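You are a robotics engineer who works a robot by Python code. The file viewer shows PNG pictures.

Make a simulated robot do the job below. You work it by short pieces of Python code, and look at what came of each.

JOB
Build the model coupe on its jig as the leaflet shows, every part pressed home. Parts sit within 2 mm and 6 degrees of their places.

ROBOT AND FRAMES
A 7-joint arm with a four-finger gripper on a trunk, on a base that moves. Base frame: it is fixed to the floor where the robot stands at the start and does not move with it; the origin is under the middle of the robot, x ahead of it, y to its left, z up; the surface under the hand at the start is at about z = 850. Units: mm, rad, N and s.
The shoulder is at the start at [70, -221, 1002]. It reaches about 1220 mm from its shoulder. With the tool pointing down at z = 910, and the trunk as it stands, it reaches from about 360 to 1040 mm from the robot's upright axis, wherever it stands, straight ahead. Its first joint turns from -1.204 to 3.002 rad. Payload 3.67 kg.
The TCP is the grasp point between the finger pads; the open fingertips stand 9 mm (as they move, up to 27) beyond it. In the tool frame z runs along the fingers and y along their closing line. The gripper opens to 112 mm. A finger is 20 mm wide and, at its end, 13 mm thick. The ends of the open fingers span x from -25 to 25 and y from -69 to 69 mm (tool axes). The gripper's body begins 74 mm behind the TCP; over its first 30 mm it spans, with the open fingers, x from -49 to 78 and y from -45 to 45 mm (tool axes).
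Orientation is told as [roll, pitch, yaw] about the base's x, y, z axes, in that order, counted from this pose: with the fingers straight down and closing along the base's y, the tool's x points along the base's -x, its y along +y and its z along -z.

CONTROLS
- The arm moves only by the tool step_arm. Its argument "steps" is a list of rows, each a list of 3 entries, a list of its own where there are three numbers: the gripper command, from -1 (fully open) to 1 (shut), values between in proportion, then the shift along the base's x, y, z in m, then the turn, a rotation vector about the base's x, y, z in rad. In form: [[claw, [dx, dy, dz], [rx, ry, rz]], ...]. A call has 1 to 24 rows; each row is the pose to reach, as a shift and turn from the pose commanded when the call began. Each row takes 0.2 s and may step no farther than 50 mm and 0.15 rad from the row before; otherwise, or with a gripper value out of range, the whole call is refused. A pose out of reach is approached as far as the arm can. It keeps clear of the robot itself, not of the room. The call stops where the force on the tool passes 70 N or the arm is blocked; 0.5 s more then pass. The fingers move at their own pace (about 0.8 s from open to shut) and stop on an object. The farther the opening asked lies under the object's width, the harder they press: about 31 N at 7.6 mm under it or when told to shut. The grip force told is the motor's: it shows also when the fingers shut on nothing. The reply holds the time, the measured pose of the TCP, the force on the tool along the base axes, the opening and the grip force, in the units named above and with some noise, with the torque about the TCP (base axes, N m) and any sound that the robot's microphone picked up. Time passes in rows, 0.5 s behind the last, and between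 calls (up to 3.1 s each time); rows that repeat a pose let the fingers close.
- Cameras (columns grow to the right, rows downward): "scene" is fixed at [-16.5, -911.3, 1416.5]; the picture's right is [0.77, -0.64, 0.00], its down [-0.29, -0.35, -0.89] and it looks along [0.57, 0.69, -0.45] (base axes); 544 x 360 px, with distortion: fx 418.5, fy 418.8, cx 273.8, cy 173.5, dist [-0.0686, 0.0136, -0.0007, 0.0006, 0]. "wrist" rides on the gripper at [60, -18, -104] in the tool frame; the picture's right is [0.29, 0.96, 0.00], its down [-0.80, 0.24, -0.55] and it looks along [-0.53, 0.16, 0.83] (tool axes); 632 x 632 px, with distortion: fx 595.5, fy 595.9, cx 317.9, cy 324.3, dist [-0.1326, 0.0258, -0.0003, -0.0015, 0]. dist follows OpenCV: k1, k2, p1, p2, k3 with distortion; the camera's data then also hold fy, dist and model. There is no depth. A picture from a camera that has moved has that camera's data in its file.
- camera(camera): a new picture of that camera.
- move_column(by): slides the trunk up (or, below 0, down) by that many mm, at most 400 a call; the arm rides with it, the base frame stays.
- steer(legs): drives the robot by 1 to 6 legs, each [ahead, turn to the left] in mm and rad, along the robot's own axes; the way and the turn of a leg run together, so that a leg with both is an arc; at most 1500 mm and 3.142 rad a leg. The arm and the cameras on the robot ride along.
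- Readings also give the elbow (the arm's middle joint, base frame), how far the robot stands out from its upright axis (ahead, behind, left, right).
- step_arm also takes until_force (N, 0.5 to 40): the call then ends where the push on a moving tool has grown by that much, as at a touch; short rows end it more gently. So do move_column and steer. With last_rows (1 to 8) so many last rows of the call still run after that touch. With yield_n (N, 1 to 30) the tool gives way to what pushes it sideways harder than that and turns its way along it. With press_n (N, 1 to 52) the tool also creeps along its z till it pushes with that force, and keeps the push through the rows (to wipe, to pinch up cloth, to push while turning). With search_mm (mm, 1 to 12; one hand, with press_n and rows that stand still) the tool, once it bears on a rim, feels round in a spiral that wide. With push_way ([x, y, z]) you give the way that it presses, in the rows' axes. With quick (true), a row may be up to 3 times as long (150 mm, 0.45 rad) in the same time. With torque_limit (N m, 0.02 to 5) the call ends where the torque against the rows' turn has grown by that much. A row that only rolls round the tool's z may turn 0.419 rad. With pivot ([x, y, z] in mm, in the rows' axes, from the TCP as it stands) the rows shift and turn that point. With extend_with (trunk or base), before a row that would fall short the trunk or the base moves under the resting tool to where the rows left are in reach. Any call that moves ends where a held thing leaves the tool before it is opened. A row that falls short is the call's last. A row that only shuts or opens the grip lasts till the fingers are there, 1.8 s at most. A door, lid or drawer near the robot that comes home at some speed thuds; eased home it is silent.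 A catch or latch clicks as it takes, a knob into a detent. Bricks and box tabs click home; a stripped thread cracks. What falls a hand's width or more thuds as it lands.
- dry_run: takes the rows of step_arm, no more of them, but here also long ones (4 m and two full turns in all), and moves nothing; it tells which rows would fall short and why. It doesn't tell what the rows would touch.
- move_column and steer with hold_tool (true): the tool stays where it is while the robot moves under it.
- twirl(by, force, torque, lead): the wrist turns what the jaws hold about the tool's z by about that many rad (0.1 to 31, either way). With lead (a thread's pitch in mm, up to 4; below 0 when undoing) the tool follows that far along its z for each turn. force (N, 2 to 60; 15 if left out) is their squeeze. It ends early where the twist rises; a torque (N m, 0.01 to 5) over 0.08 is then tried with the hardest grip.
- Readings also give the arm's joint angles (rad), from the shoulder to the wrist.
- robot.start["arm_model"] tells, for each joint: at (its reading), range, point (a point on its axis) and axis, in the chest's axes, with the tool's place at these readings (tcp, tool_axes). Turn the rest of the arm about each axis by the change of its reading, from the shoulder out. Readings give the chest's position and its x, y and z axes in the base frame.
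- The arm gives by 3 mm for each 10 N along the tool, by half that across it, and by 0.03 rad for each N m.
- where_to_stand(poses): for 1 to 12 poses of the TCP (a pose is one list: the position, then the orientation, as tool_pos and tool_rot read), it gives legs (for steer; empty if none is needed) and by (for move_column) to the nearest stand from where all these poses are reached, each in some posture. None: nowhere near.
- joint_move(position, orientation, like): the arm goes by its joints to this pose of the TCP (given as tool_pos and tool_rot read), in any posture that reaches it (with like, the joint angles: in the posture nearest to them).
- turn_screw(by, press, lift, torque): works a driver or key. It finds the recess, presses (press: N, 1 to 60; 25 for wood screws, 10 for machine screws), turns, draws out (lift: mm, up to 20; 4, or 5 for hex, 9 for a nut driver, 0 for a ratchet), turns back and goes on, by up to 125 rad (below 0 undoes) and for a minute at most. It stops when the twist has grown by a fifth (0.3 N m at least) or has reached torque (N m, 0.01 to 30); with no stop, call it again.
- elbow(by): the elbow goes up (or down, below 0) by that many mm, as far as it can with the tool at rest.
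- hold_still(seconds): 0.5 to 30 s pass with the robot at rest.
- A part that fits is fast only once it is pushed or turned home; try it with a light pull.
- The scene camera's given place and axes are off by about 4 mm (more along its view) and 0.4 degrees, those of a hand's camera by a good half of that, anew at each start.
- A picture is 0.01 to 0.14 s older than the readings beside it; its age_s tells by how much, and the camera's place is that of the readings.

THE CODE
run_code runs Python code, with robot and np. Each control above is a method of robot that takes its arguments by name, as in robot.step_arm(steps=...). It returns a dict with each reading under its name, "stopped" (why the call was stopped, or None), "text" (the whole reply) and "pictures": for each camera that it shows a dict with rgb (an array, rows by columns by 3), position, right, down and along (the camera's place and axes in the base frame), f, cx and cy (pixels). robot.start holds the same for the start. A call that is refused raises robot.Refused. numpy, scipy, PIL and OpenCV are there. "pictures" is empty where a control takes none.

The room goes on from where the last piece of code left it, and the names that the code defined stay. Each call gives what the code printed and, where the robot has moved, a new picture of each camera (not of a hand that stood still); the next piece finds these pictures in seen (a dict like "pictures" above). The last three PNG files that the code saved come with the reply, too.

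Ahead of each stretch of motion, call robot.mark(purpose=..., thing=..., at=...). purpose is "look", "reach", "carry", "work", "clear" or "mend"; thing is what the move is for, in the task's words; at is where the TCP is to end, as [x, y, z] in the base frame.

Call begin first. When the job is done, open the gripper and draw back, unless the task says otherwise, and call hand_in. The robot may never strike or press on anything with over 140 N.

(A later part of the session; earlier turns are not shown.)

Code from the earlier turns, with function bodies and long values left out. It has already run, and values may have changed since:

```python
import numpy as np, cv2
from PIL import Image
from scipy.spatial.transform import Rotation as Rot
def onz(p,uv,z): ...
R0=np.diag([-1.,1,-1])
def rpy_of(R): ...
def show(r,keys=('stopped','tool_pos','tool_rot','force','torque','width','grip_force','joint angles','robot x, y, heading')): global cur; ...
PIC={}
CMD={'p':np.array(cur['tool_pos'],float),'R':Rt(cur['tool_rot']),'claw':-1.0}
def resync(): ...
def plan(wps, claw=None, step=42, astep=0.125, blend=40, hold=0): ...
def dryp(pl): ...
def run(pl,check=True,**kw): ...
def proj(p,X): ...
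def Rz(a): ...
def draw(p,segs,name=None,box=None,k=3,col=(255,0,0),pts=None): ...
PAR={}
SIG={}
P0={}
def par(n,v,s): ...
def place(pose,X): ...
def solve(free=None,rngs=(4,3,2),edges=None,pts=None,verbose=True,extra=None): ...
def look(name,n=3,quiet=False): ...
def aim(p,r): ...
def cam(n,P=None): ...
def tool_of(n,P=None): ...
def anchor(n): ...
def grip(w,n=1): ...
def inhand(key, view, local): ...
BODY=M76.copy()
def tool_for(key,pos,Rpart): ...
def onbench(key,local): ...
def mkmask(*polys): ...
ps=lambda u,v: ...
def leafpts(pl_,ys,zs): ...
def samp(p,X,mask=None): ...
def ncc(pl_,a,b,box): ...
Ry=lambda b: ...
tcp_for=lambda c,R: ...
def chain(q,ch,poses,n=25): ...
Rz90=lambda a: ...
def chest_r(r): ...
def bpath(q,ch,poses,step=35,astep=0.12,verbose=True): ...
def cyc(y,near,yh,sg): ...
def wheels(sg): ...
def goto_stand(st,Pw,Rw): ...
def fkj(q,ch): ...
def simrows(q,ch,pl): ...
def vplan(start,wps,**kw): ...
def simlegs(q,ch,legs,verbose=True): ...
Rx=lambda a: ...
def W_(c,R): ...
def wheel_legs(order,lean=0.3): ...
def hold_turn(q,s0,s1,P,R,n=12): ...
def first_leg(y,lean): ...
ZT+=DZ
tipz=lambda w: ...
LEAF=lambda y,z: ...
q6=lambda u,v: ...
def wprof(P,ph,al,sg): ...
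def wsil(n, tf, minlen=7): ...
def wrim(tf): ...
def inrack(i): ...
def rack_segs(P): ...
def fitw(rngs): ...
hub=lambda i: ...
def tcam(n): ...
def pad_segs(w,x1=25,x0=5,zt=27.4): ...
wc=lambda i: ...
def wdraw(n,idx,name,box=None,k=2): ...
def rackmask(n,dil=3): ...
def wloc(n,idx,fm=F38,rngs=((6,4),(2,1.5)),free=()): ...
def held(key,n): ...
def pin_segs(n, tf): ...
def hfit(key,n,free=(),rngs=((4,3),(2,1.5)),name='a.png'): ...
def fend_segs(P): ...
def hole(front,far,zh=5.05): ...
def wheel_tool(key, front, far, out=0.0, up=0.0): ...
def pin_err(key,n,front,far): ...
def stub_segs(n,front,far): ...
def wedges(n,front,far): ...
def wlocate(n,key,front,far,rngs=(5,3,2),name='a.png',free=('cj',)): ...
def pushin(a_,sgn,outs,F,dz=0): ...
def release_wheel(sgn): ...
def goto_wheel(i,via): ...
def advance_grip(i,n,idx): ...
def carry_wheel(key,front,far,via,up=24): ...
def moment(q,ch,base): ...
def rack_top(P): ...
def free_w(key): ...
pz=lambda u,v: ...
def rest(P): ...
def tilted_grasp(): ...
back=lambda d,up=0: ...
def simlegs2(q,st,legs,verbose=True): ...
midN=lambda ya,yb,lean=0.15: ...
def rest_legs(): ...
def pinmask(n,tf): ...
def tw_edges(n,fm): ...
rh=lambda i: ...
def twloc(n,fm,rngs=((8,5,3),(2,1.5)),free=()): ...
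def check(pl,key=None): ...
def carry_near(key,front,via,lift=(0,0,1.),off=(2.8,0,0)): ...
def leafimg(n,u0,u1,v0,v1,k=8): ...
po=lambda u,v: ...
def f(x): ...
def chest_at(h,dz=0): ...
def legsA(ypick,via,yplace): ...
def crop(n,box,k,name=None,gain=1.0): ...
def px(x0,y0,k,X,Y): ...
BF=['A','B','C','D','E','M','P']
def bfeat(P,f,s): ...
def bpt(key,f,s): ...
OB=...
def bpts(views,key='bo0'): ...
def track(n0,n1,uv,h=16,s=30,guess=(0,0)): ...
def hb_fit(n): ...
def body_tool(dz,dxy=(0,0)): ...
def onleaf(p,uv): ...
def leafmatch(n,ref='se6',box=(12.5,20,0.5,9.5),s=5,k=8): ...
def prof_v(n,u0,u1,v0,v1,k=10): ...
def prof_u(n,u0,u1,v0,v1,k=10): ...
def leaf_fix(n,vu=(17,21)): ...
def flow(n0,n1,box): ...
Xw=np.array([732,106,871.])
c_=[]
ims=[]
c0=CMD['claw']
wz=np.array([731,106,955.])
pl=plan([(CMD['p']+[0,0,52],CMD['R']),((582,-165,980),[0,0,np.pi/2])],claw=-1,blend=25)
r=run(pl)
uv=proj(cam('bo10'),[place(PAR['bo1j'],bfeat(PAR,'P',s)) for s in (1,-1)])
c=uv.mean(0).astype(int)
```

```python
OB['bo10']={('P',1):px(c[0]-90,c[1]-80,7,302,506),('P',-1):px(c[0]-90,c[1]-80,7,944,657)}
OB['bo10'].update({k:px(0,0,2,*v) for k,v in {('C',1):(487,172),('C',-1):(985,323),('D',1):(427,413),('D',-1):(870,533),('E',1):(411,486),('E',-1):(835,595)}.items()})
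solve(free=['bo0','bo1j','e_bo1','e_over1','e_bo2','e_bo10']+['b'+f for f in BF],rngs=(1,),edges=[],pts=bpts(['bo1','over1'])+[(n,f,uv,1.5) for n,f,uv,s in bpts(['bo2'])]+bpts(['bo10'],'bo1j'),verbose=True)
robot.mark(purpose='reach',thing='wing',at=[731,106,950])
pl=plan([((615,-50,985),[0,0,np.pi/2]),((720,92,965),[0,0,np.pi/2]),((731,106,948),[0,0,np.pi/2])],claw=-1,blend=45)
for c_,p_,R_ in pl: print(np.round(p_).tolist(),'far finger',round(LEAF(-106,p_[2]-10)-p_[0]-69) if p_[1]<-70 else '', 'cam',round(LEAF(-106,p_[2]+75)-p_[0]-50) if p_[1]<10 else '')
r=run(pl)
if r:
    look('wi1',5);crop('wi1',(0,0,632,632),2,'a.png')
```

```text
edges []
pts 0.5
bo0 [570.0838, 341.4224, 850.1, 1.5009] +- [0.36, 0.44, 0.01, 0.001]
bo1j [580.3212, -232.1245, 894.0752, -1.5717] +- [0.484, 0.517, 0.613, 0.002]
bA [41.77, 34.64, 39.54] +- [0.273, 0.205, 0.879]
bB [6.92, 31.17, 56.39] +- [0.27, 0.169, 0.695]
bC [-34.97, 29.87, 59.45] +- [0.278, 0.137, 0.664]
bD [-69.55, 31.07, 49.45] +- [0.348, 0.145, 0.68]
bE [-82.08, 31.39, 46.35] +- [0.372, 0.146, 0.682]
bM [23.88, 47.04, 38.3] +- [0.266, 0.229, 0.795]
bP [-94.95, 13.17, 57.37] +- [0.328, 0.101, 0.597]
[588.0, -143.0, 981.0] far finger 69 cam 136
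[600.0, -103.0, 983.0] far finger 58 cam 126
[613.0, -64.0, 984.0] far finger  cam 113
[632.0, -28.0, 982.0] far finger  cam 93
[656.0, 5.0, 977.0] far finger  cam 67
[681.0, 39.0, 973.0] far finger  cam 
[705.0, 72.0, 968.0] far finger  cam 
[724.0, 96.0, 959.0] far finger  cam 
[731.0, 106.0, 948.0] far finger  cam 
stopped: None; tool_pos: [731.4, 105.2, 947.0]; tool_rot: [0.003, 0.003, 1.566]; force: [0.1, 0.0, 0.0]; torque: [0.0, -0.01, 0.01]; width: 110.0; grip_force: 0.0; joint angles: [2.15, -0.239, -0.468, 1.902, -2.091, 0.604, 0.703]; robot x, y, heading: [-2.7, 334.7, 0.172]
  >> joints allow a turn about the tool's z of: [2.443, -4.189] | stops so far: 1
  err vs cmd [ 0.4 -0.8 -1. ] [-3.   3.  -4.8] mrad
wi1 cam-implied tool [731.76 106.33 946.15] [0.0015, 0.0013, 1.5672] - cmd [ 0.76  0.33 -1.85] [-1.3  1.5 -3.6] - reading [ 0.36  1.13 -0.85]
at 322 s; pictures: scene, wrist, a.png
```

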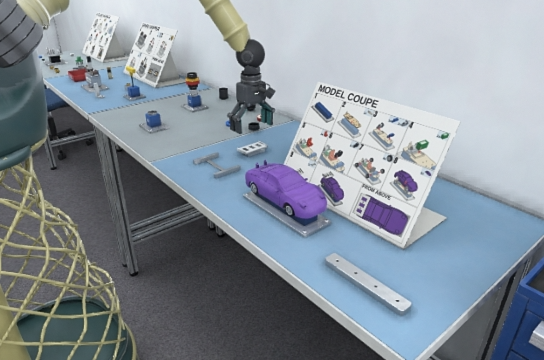

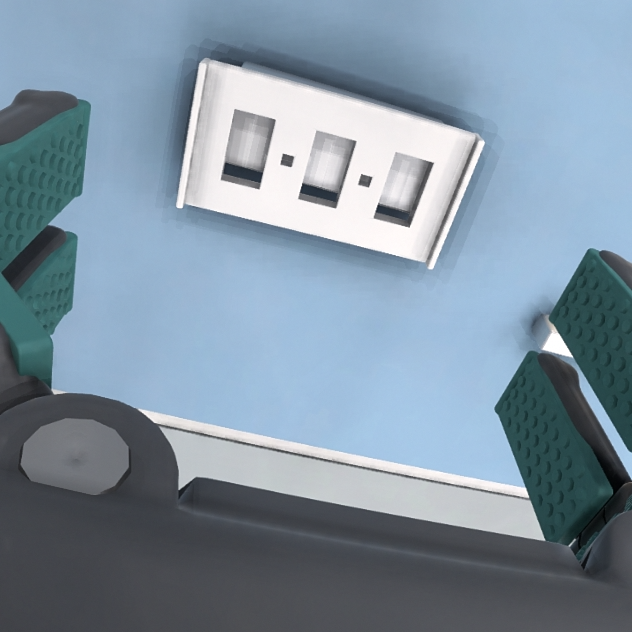

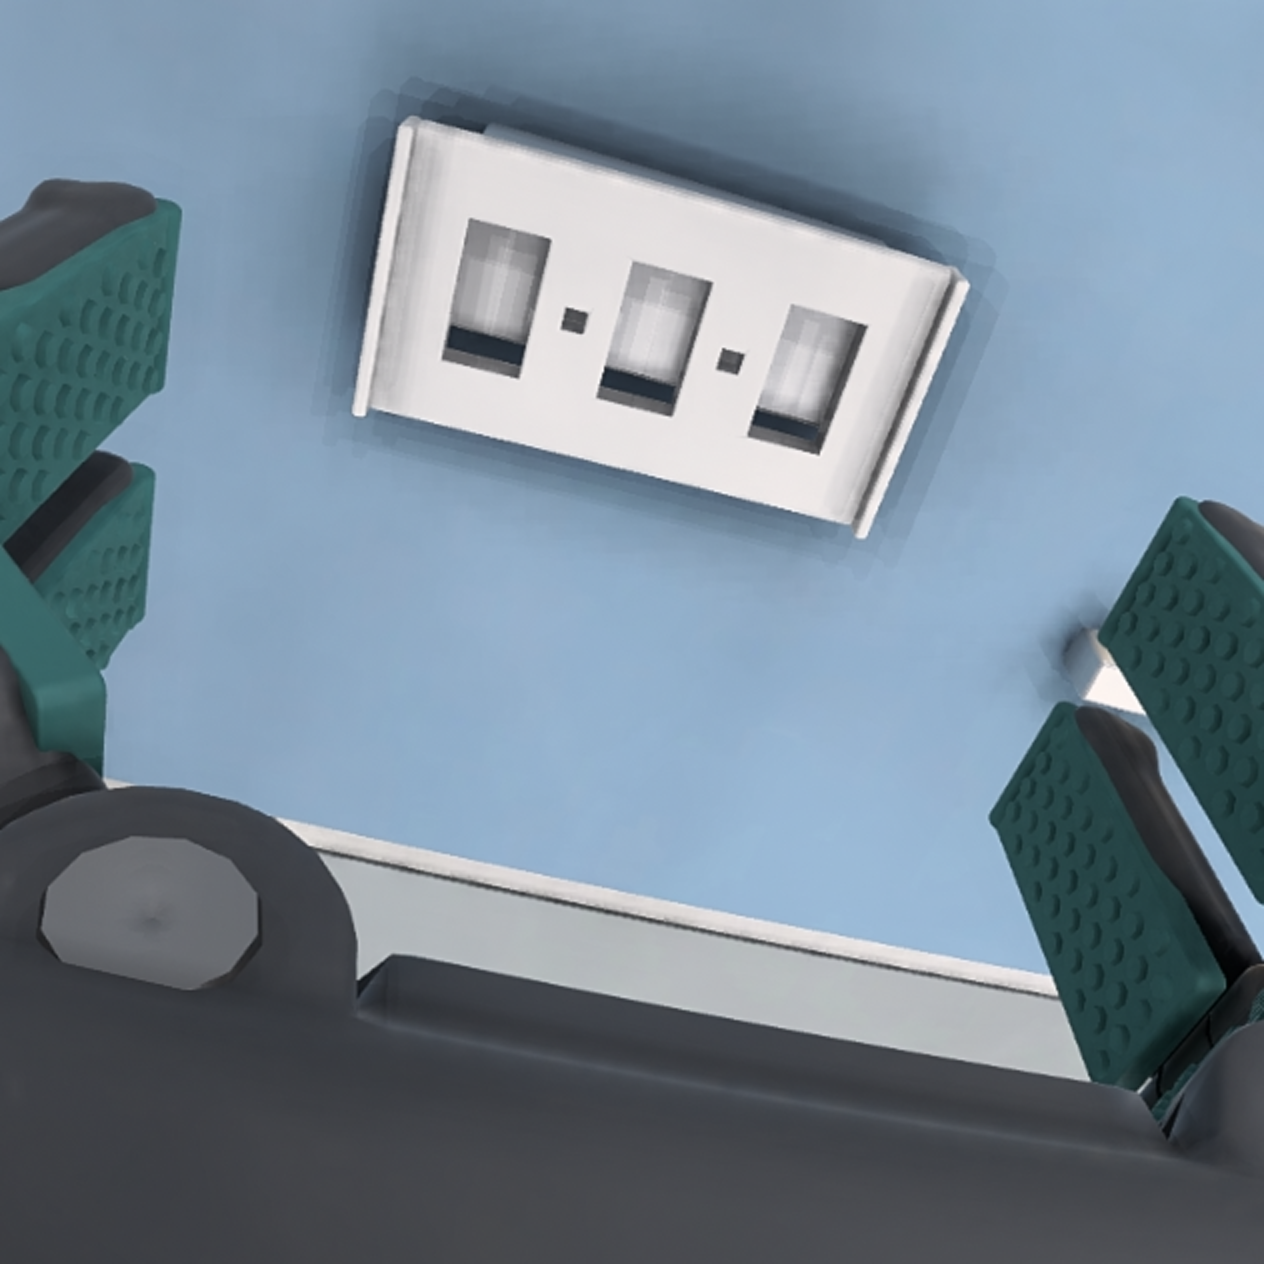

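```python
p=cam('wi1');h1=onz(p,px(0,0,2,574,321),871);h2=onz(p,px(0,0,2,730,361),871);print(h1,h2,np.linalg.norm(h1-h2))
par('wi0',np.r_[(h1+h2)[:2]/2,871,np.arctan2(*(h1-h2)[1::-1])],[3,3,4,.05])
# hole pitch/2, hole half, window pitch, window half x, half y, plate half y, fin outer x, fin inner x, fin top z, fin half y, thickness, y offset of holes, y offset of windows
par('wis',[13.17,1.75,26.3,6.5,11.7,24,45,43,3,24.3,4,0,0],[.1,.3,1,1,1,1,1,1,2,1,1,.5,.5])
def wing_local(P):
    hp,hh,wp,wx,wy,py,fo,fi,fz,fy,th,oy,ow=P['wis'];S=[]
    def rect(cx,cy,a,b,z=0): return [[[cx-a,cy-b,z],[cx+a,cy-b,z]],[[cx+a,cy-b,z],[cx+a,cy+b,z]],[[cx+a,cy+b,z],[cx-a,cy+b,z]],[[cx-a,cy+b,z],[cx-a,cy-b,z]]]
    for cx in (-wp,0,wp): S+=rect(cx,ow,wx,wy)          # 0-11
    for cx in (-hp,hp): S+=rect(cx,oy,hh,hh)            # 12-19
    S+=[[[-38,py,0],[38,py,0]],[[-38,-py,0],[38,-py,0]]]  # 20 far(+y), 21 near
    for s in (-1,1): S+=[[[s*fo,-fy+1,fz],[s*fo,fy-1,fz]],[[s*fi,-fy+1,fz],[s*fi,fy-1,fz]]]  # 22,23 (-x) ; 24,25 (+x)
    S+=[[[-38,-py,-th],[38,-py,-th]]]   # 26 near lower edge
    for cx in (-wp,0,wp): S+=[[[cx-4,ow+wy,-th],[cx+4,ow+wy,-th]]]  # 27-29 far wall bottom
    return np.array(S,float)
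wfn=onbench('wi0',wing_local)
FW=mkmask([(0,85),(100,85),(90,340),(60,400),(0,400)],[(485,400),(530,340),(545,300),(590,240),(632,240),(632,632),(540,632)])
draw(cam('wi1'),wfn(PAR),'a.png',(160,40,500,290),4)
```

```text
[743.24 103.37 871.  ] [717.29 102.69 871.  ] 25.957852516991668
at 322 s; pictures: a.png
```

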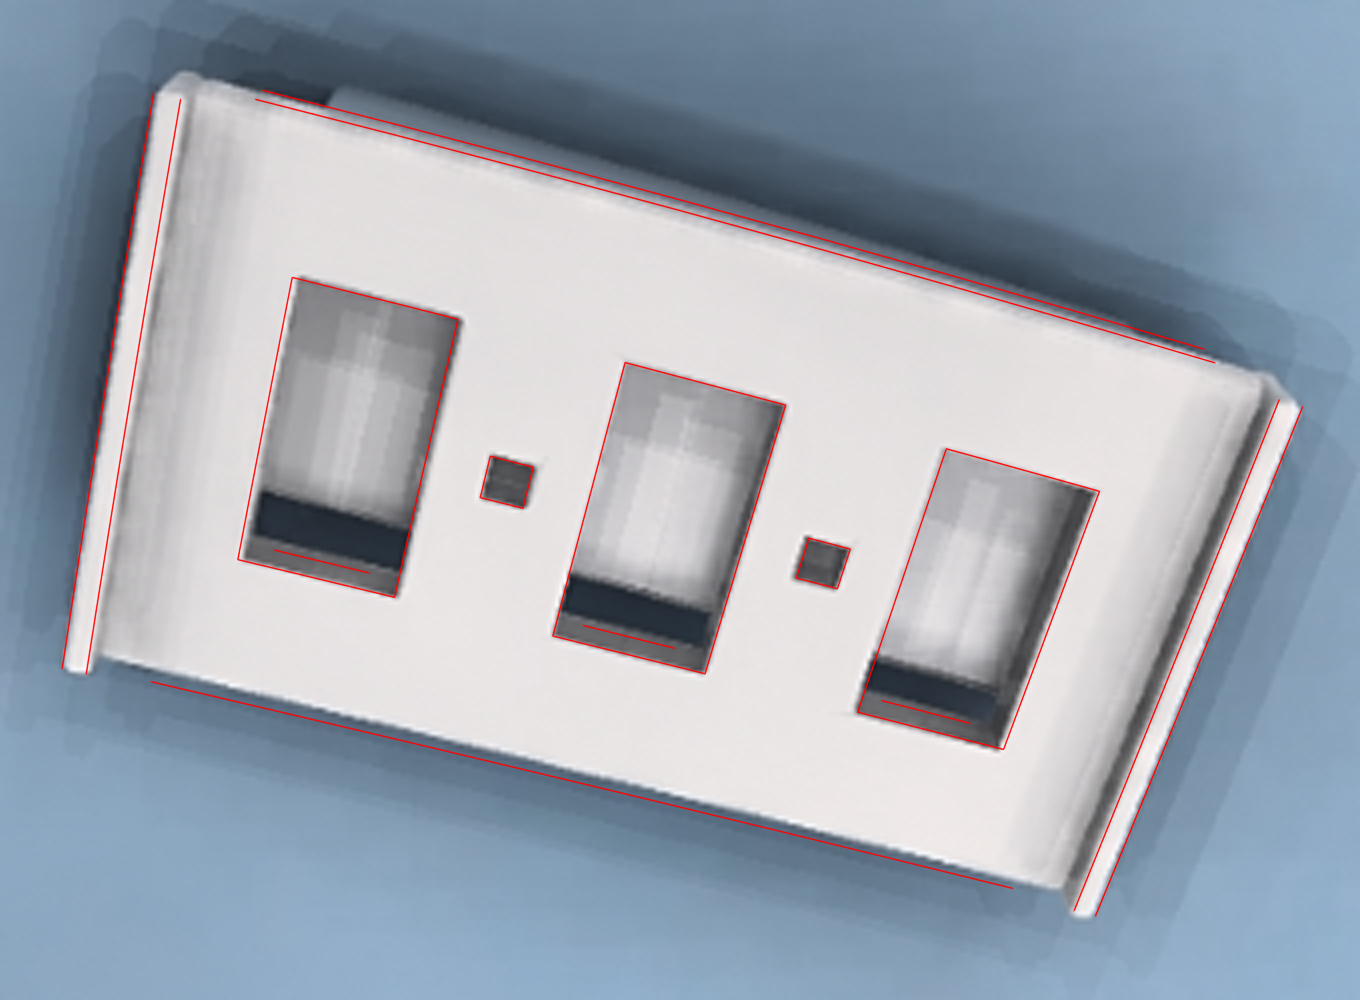

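```python
PAR['wis'][[5,10]]=[22.9,5.8];P0['wis'][[5,10]]=[22.9,5.8];PAR['wis'][[8,9]]=[4,24]
Ew=[('wi1',wfn,[*range(21),22,24,26,27,28,29],FW,1.5)]
solve(free=['wi0','wis','e_wi1'],rngs=(3,2),edges=Ew,pts=[])
solve(free=['wi0','wis','e_wi1'],rngs=(2,),edges=Ew+[('ba1',wfn,[5,8,10,11,16,17,18,19],None,1.5),('ch1',wfn,[0,1,2,3,12,13,14,15],None,1.0)],pts=[])
Image.fromarray(np.hstack([draw(cam('ba1'),wfn(PAR),None,(0,0,260,200),3),draw(cam('ch1'),wfn(PAR),None,(480,230,630,380),4)])).save('b.png')
draw(cam('wi1'),wfn(PAR),'a.png',(160,40,500,290),4);print(ZT)
```

```text
edges [('wi1', 506, 0.07)]
wi0 [730.0614, 103.5742, 868.9596, 0.0216] +- [0.559, 0.671, 1.34, 0.001]
wis [13.13, 1.87, 26.24, 6.56, 11.91, 23.36, 45.29, 43.0, 3.07, 24.3, 6.03, 0.12, 0.1] +- [0.086, 0.024, 0.179, 0.05, 0.084, 0.164, 0.319, 1.0, 0.415, 1.0, 0.142, 0.053, 0.048]
edges [('wi1', 506, 0.07), ('ba1', 62, 0.07), ('ch1', 53, 0.06)]
wi0 [729.8532, 103.9156, 869.0679, 0.021] +- [0.068, 0.084, 0.198, 0.001]
wis [13.11, 1.86, 26.21, 6.56, 11.9, 23.34, 45.25, 43.0, 3.06, 24.3, 6.01, 0.12, 0.1] +- [0.029, 0.017, 0.041, 0.022, 0.027, 0.058, 0.125, 1.0, 0.412, 1.0, 0.132, 0.052, 0.047]
850.1
at 322 s; pictures: b.png, a.png
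```

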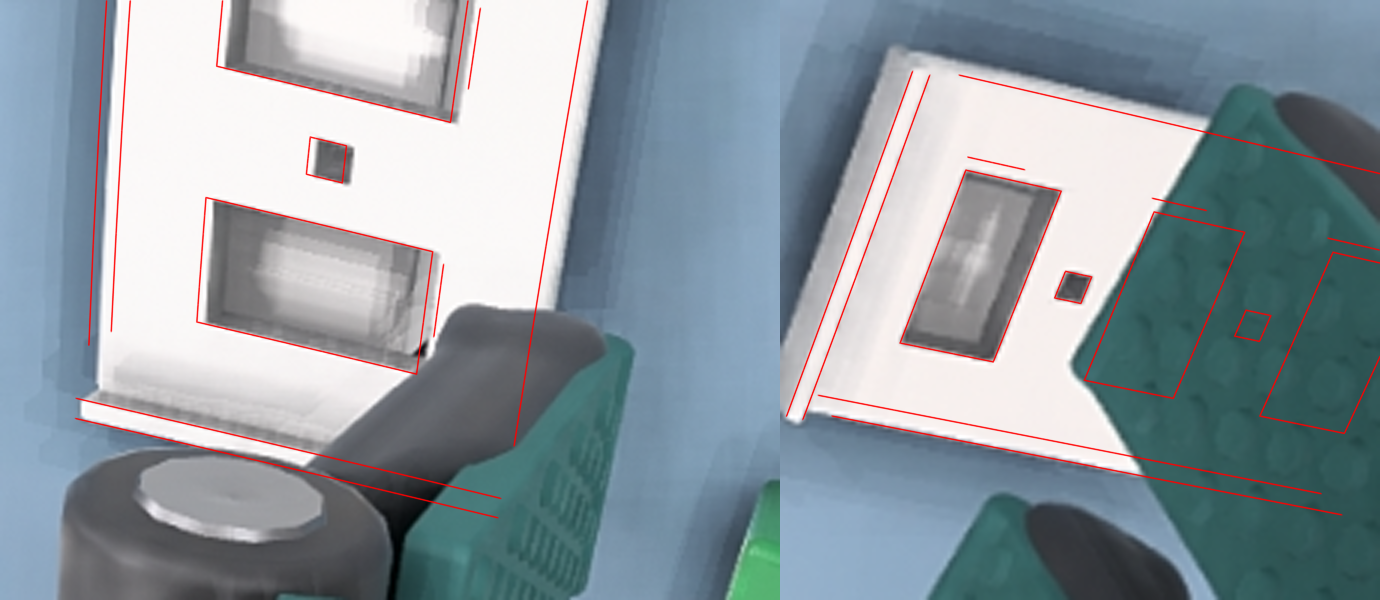

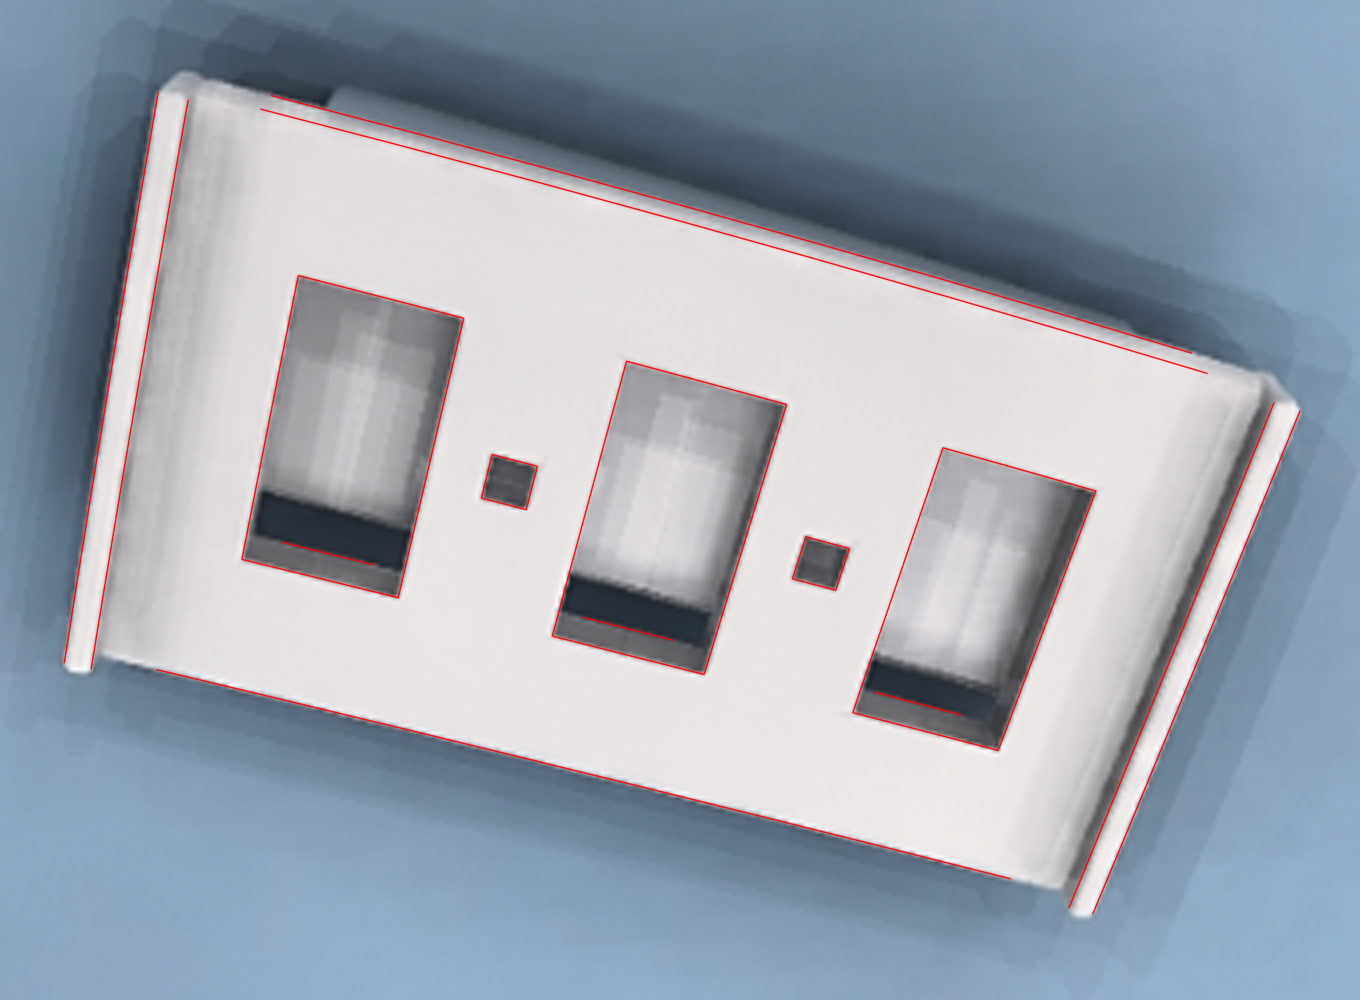

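```python
anchor('wi1')
w0=PAR['wi0'];gp=np.array([w0[0],w0[1]-0.2,876.0]);gr=[0,0,w0[3]+np.pi/2]
a_=aim(gp,gr)
robot.mark(purpose='reach',thing='wing',at=gp.round(1).tolist())
pl=plan([(a_[0]+[0,0,30],a_[1]),(a_[0],a_[1])],step=26)
r=run(pl)
if r:
    look('wi2',4)
    solve(free=['e_wi2'],rngs=(12,6,2),edges=[('wi2',wfn,[*range(12),20],FW,3)],pts=[])
    Pt,Rt_=tool_of('wi2');print('TCP in wing frame',Rz(w0[3]).T@(Pt-w0[:3]),np.round(rpy_of(Rt_)-gr,4).tolist())
    draw(cam('wi2'),wfn(PAR),'a.png',None,2)
```

```text
anchor wi1 [731.31 105.85 946.74] [0.0024, 0.0018, 1.5663] off [ 0.31 -0.15 -1.26]
stopped: None; tool_pos: [731.4, 104.4, 876.9]; tool_rot: [-0.002, -0.005, 1.595]; force: [0.3, -0.8, -0.5]; torque: [0.01, -0.01, -0.01]; width: 110.0; grip_force: 0.0; joint angles: [2.058, -0.171, -0.407, 1.861, -2.04, 0.499, 0.625]; robot x, y, heading: [-2.8, 334.7, 0.172]
  >> joints allow a turn about the tool's z of: [2.443, -4.189] | stops so far: 1
  err vs cmd [ 1.85  0.54 -0.36] [ 3.2  0.5 -1.3] mrad
wi2 cam-implied tool [731.78 105.26 875.87] [-0.0039, -0.0072, 1.5926] - cmd [ 2.23  1.39 -1.4 ] [ 5.4 -1.3 -3.8] - reading [ 0.38  0.86 -1.03]
edges [('wi2', 398, 0.13)]
TCP in wing frame [0.77 0.98 8.94] [-0.0023, -0.0073, 0.0016]
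at 323 s; pictures: scene, wrist, a.png
```

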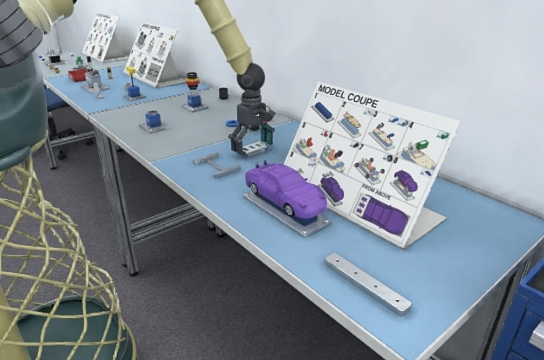

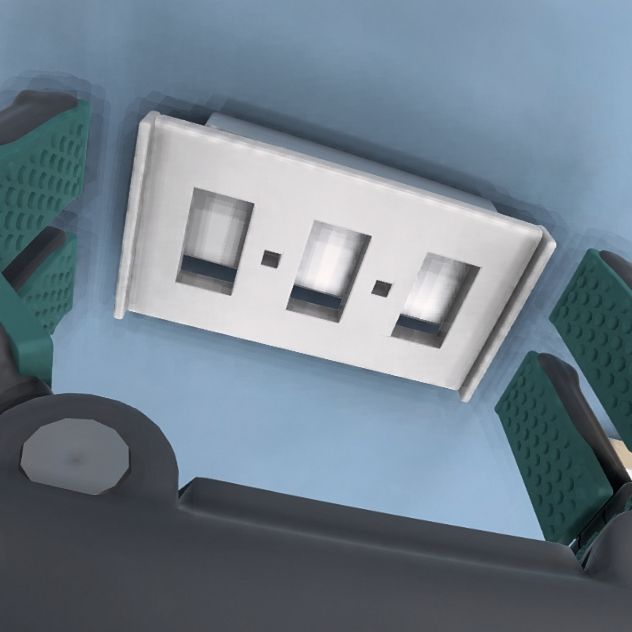

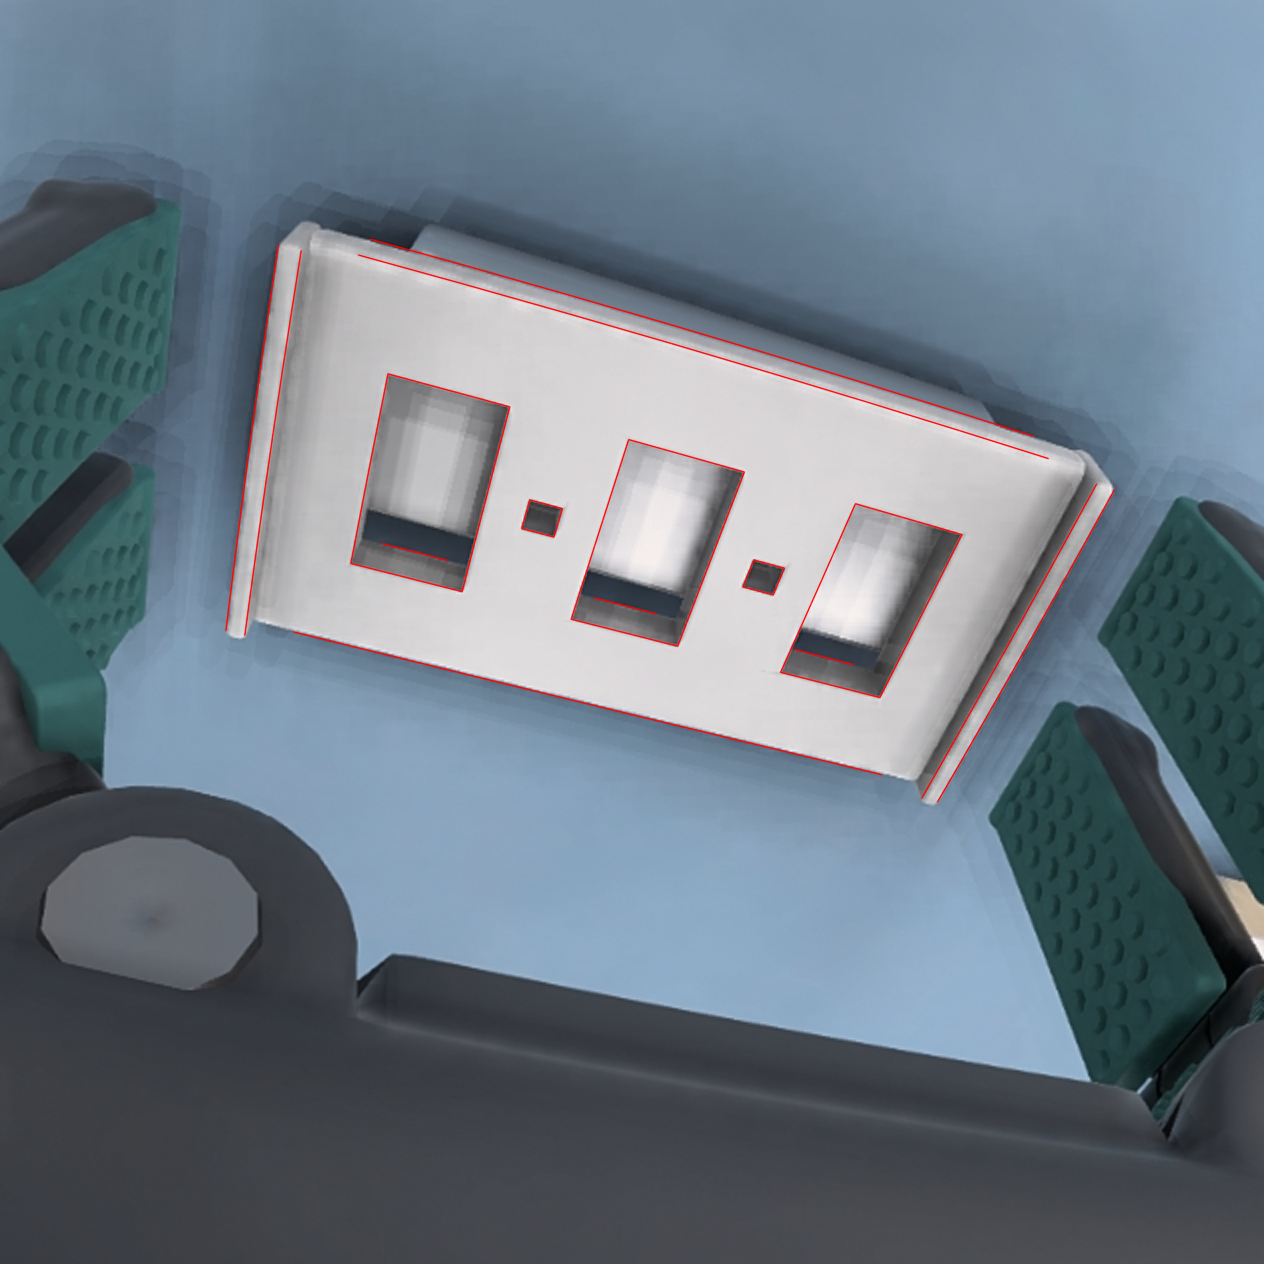

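```python
P0['wis'][0]=13.15;SIG['wis'][0]=0.1
solve(free=['wi0','wis','e_wi1','e_wi2'],rngs=(2,),edges=Ew+[('wi2',wfn,[*range(21),22,24,26,27,28,29],FW,2)],pts=[])
w0=PAR['wi0'];Pt,Rt_=tool_of('wi2');print('TCP in wing frame',Rz(w0[3]).T@(Pt-w0[:3]))
r=grip(80)
look('wi3',4)
U=Rt_@R0.T;par('h_wi',np.r_[U.T@(w0[:3]-Pt),Rot.from_matrix(U.T@Rz(w0[3])).as_euler('xyz')],[2,2,2,.03,.03,.03]);print(PAR['h_wi'])
def wing_in_hand(n,rngs=(8,4,2)):
    solve(free=['h_wi'],rngs=rngs,edges=[(n,inhand('h_wi',n,wing_local),[*range(21)],BODY,3)],pts=[]);print(np.round(PAR['h_wi'],4).tolist())
wing_in_hand('wi3')
draw(cam('wi3'),inhand('h_wi','wi3',wing_local)(PAR),'a.png',None,2)
```

```text
edges [('wi1', 506, 0.1), ('wi2', 698, 0.11)]
wi0 [730.3059, 104.0175, 867.3377, 0.0218] +- [0.395, 0.509, 0.927, 0.001]
wis [13.2, 1.9, 26.41, 6.6, 11.99, 23.38, 45.49, 43.0, 3.26, 24.3, 6.04, 0.14, 0.12] +- [0.074, 0.016, 0.15, 0.04, 0.069, 0.135, 0.261, 1.0, 0.174, 1.0, 0.07, 0.035, 0.032]
TCP in wing frame [0.92 0.49 9.91]
stopped: None; tool_pos: [731.6, 105.3, 876.5]; tool_rot: [-0.002, -0.005, 1.595]; force: [-0.2, 0.8, 0.4]; torque: [0.0, 0.02, -0.04]; width: 91.0; grip_force: 30.6; joint angles: [2.058, -0.171, -0.407, 1.859, -2.04, 0.499, 0.623]; robot x, y, heading: [-2.7, 334.7, 0.172]
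  >> mean force: [0.08, -0.06, -0.02] | joints allow a turn about the tool's z of: [2.443, -4.189] | stops so far: 1
wi3 cam-implied tool [732.4  105.36 877.16] [-0.0021, -0.0065, 1.5942] - cmd [ 2.85  1.49 -0.1 ] [ 4.8  0.4 -2.1] - reading [0.8  0.06 0.66]
[-0.55  0.95 -9.9  -0.01  0.   -1.57]
edges [('wi3', 433, 0.11)]
h_wi [-0.43, 0.25, -9.02, -0.01, 0.0, -1.57] +- [0.049, 0.018, 0.091, 0.002, 0.003, 0.002]
[-0.4263, 0.254, -9.0176, -0.0091, 0.0041, -1.5692]
at 324 s; pictures: scene, wrist, a.png
```

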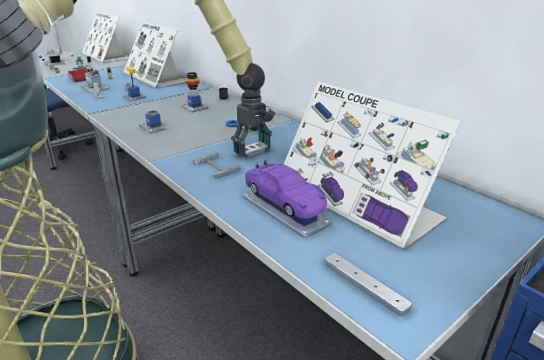

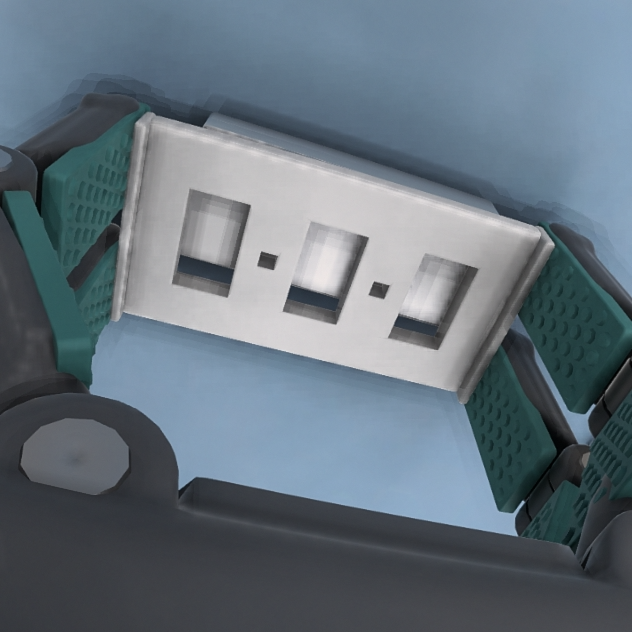

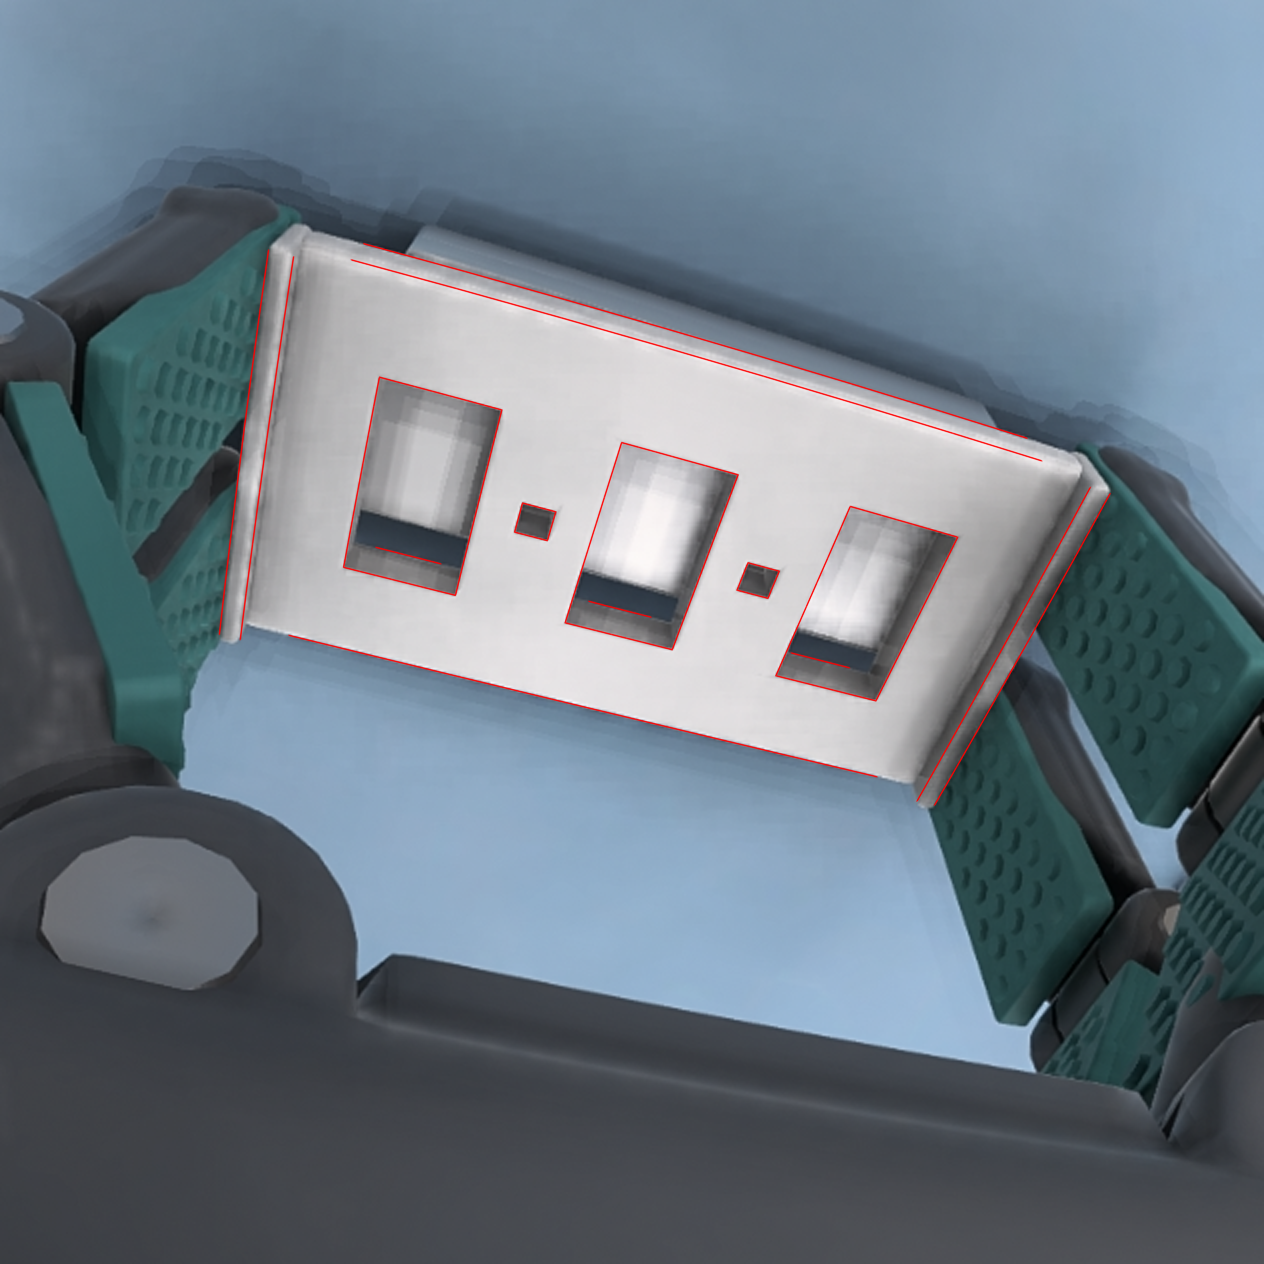

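```python
def wing_tool(dz,dxy=(0,0)):
    b_=PAR['bo1j'];c_=place(b_,[PAR['bP'][0],0,PAR['bP'][2]+2.0+dz])+[dxy[0],dxy[1],0]-Rz(b_[3]+np.pi/2)@[0,PAR['wis'][11],0]
    return tool_for('h_wi',c_,Rz(b_[3]+np.pi/2))
Pw,Rw=wing_tool(0);print(Pw,np.round(rpy_of(Rw),4).tolist())
p0=CMD['p'].copy()
pl=plan([(p0+[0,0,45],CMD['R']),((690,55,965),Rw),((605,-45,992),Rw),(Pw+[0,26,22],Rw)],blend=40)
check(pl)
robot.mark(purpose='carry',thing='wing',at=Pw.round(1).tolist())
r=run(pl)
if r:
    look('wi4',5);wing_in_hand('wi4',(3,2));crop('wi4',(0,0,632,632),2,'a.png')
```

```text
[ 580.63 -136.96  962.47] [-0.0041, -0.0091, 1.5683]
rows 10 q end [2.35, 0.16, -0.64, 2.16, -2.13, 0.42, 0.21] step [0.05, 0.06, 0.04, 0.06, 0.02, 0.03, 0.07] marg 0.21 s6 0.42 err 0.0 lat -373 fwd 450
   [730, 104, 898] low [698, 78, 871] cam [749, 24, 1003]
   [682, 46, 966] low [650, 22, 938] cam [700, -35, 1070]
   [613, -37, 988] low [581, -62, 961] cam [631, -118, 1093]
   [581, -111, 984] low [549, -136, 957] cam [598, -192, 1089]
stopped: None; tool_pos: [579.2, -112.1, 984.3]; tool_rot: [-0.005, -0.013, 1.569]; force: [0.6, 0.3, 0.3]; torque: [0.0, 0.0, 0.01]; width: 91.0; grip_force: 30.6; joint angles: [2.346, 0.164, -0.641, 2.157, -2.133, 0.422, 0.206]; robot x, y, heading: [-2.7, 334.7, 0.172]
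  >> joints allow a turn about the tool's z of: [2.967, -3.84] | stops so far: 1
  err vs cmd [-1.43 -1.14 -0.17] [ 3.9 -0.9  0.7] mrad
wi4 cam-implied tool [ 580.08 -111.78  982.85] [-0.0057, -0.0107, 1.5712] - cmd [-0.55 -0.82 -1.62] [ 1.6 -1.6  2.9] - reading [ 0.88  0.32 -1.45]
edges [('wi4', 429, 0.09)]
h_wi [-0.44, 0.27, -9.04, -0.01, 0.0, -1.57] +- [0.05, 0.019, 0.093, 0.002, 0.003, 0.002]
[-0.4399, 0.2677, -9.0444, -0.0116, 0.0043, -1.5692]
at 327 s; pictures: scene, wrist, a.png
```

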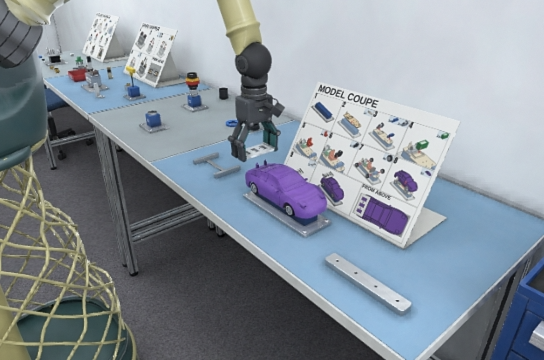

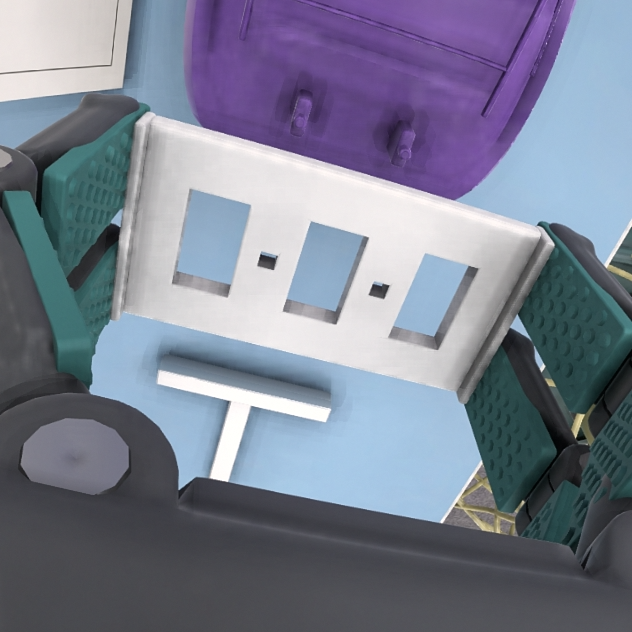

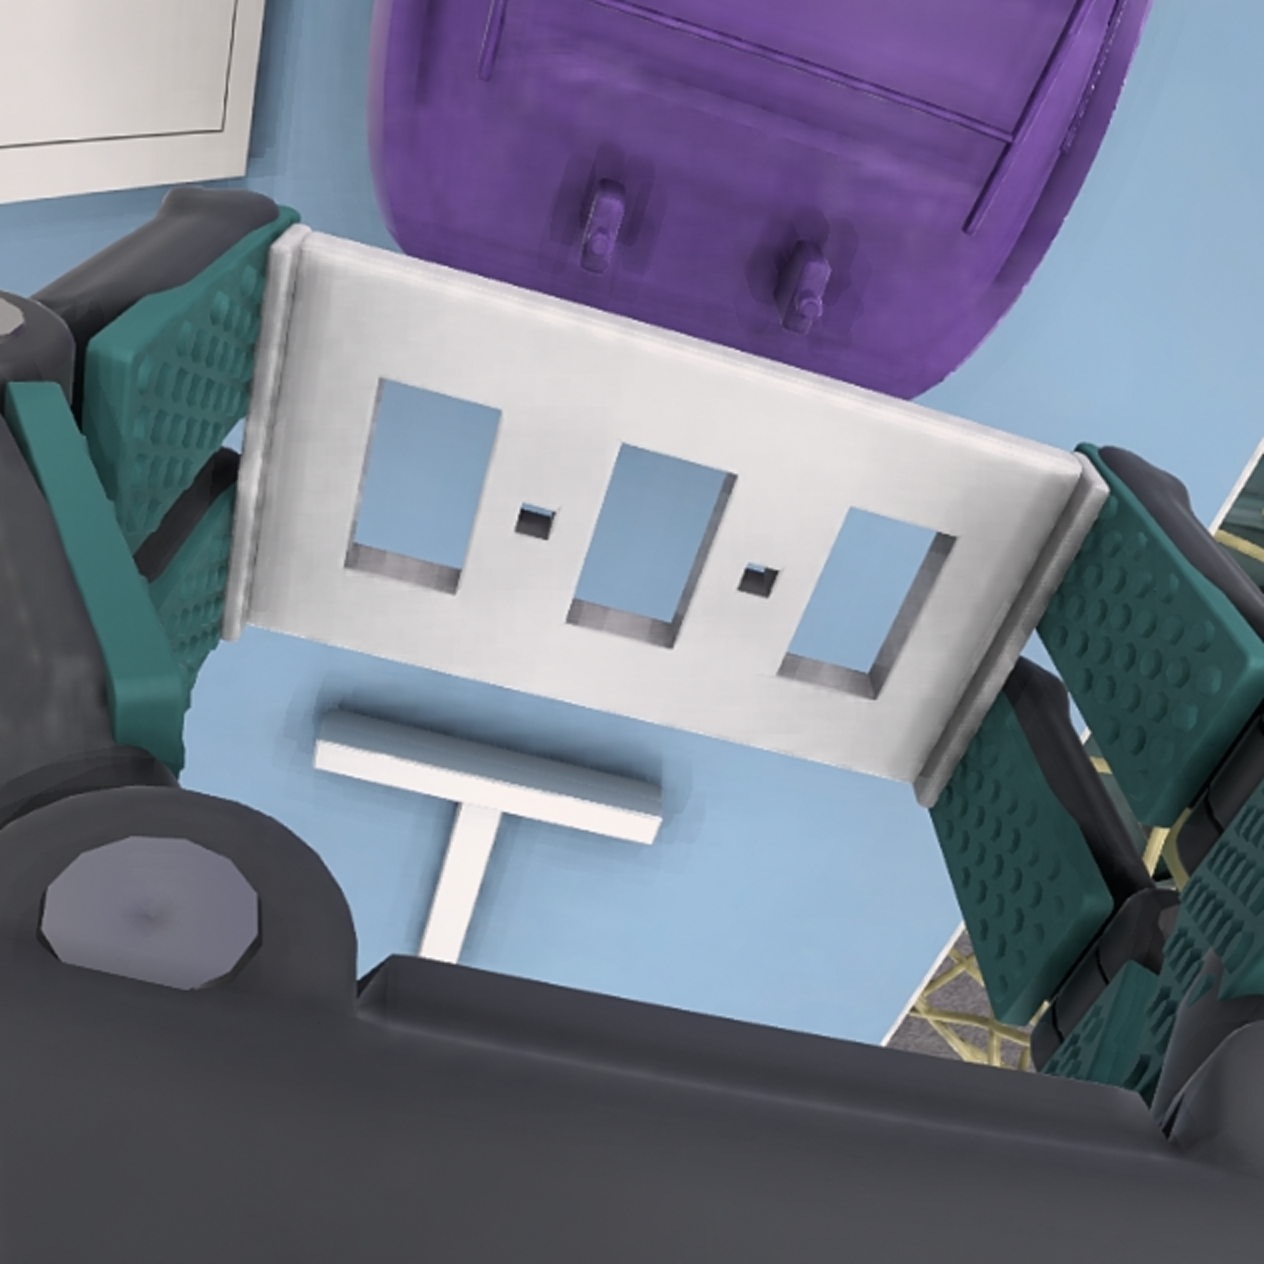

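```python
def enh(n,box,k,name=None):
    x0,y0,x1,y1=box;g=PIC[n]['rgb'][y0:y1,x0:x1].astype(np.float32);g=g[...,0]*.4+g[...,1]*.2+g[...,2]*.4
    m=(PIC[n]['rgb'][y0:y1,x0:x1,2].astype(int)-PIC[n]['rgb'][y0:y1,x0:x1,1]>35)&(PIC[n]['rgb'][y0:y1,x0:x1,0]>PIC[n]['rgb'][y0:y1,x0:x1,1])
    lo,hi=np.percentile(g[m],[0.3,99.7]);g=np.clip((g-lo)/(hi-lo),0,1)*255
    im=cv2.resize(g,None,fx=k,fy=k,interpolation=cv2.INTER_CUBIC).clip(0,255).astype(np.uint8)
    if name: Image.fromarray(im).save(name)
    return im
enh('wi4',(270,80,430,180),8,'a.png');enh('wi4',(225,0,545,130),4,'b.png');enh('bo10',(190,190,460,360),5,'c.png')
for k in [('P',1),('P',-1),('E',1),('E',-1),('D',-1)]: print(k,proj(cam('wi4'),bpt('bo1j',*k)(PAR))[0])
```

```text
('P', 1) [295.98 123.02]
('P', -1) [400.62 154.66]
('E', 1) [238.96  38.76]
('E', -1) [480.07 115.47]
('D', -1) [502.48  69.6 ]
at 327 s; pictures: a.png, b.png, c.png
```

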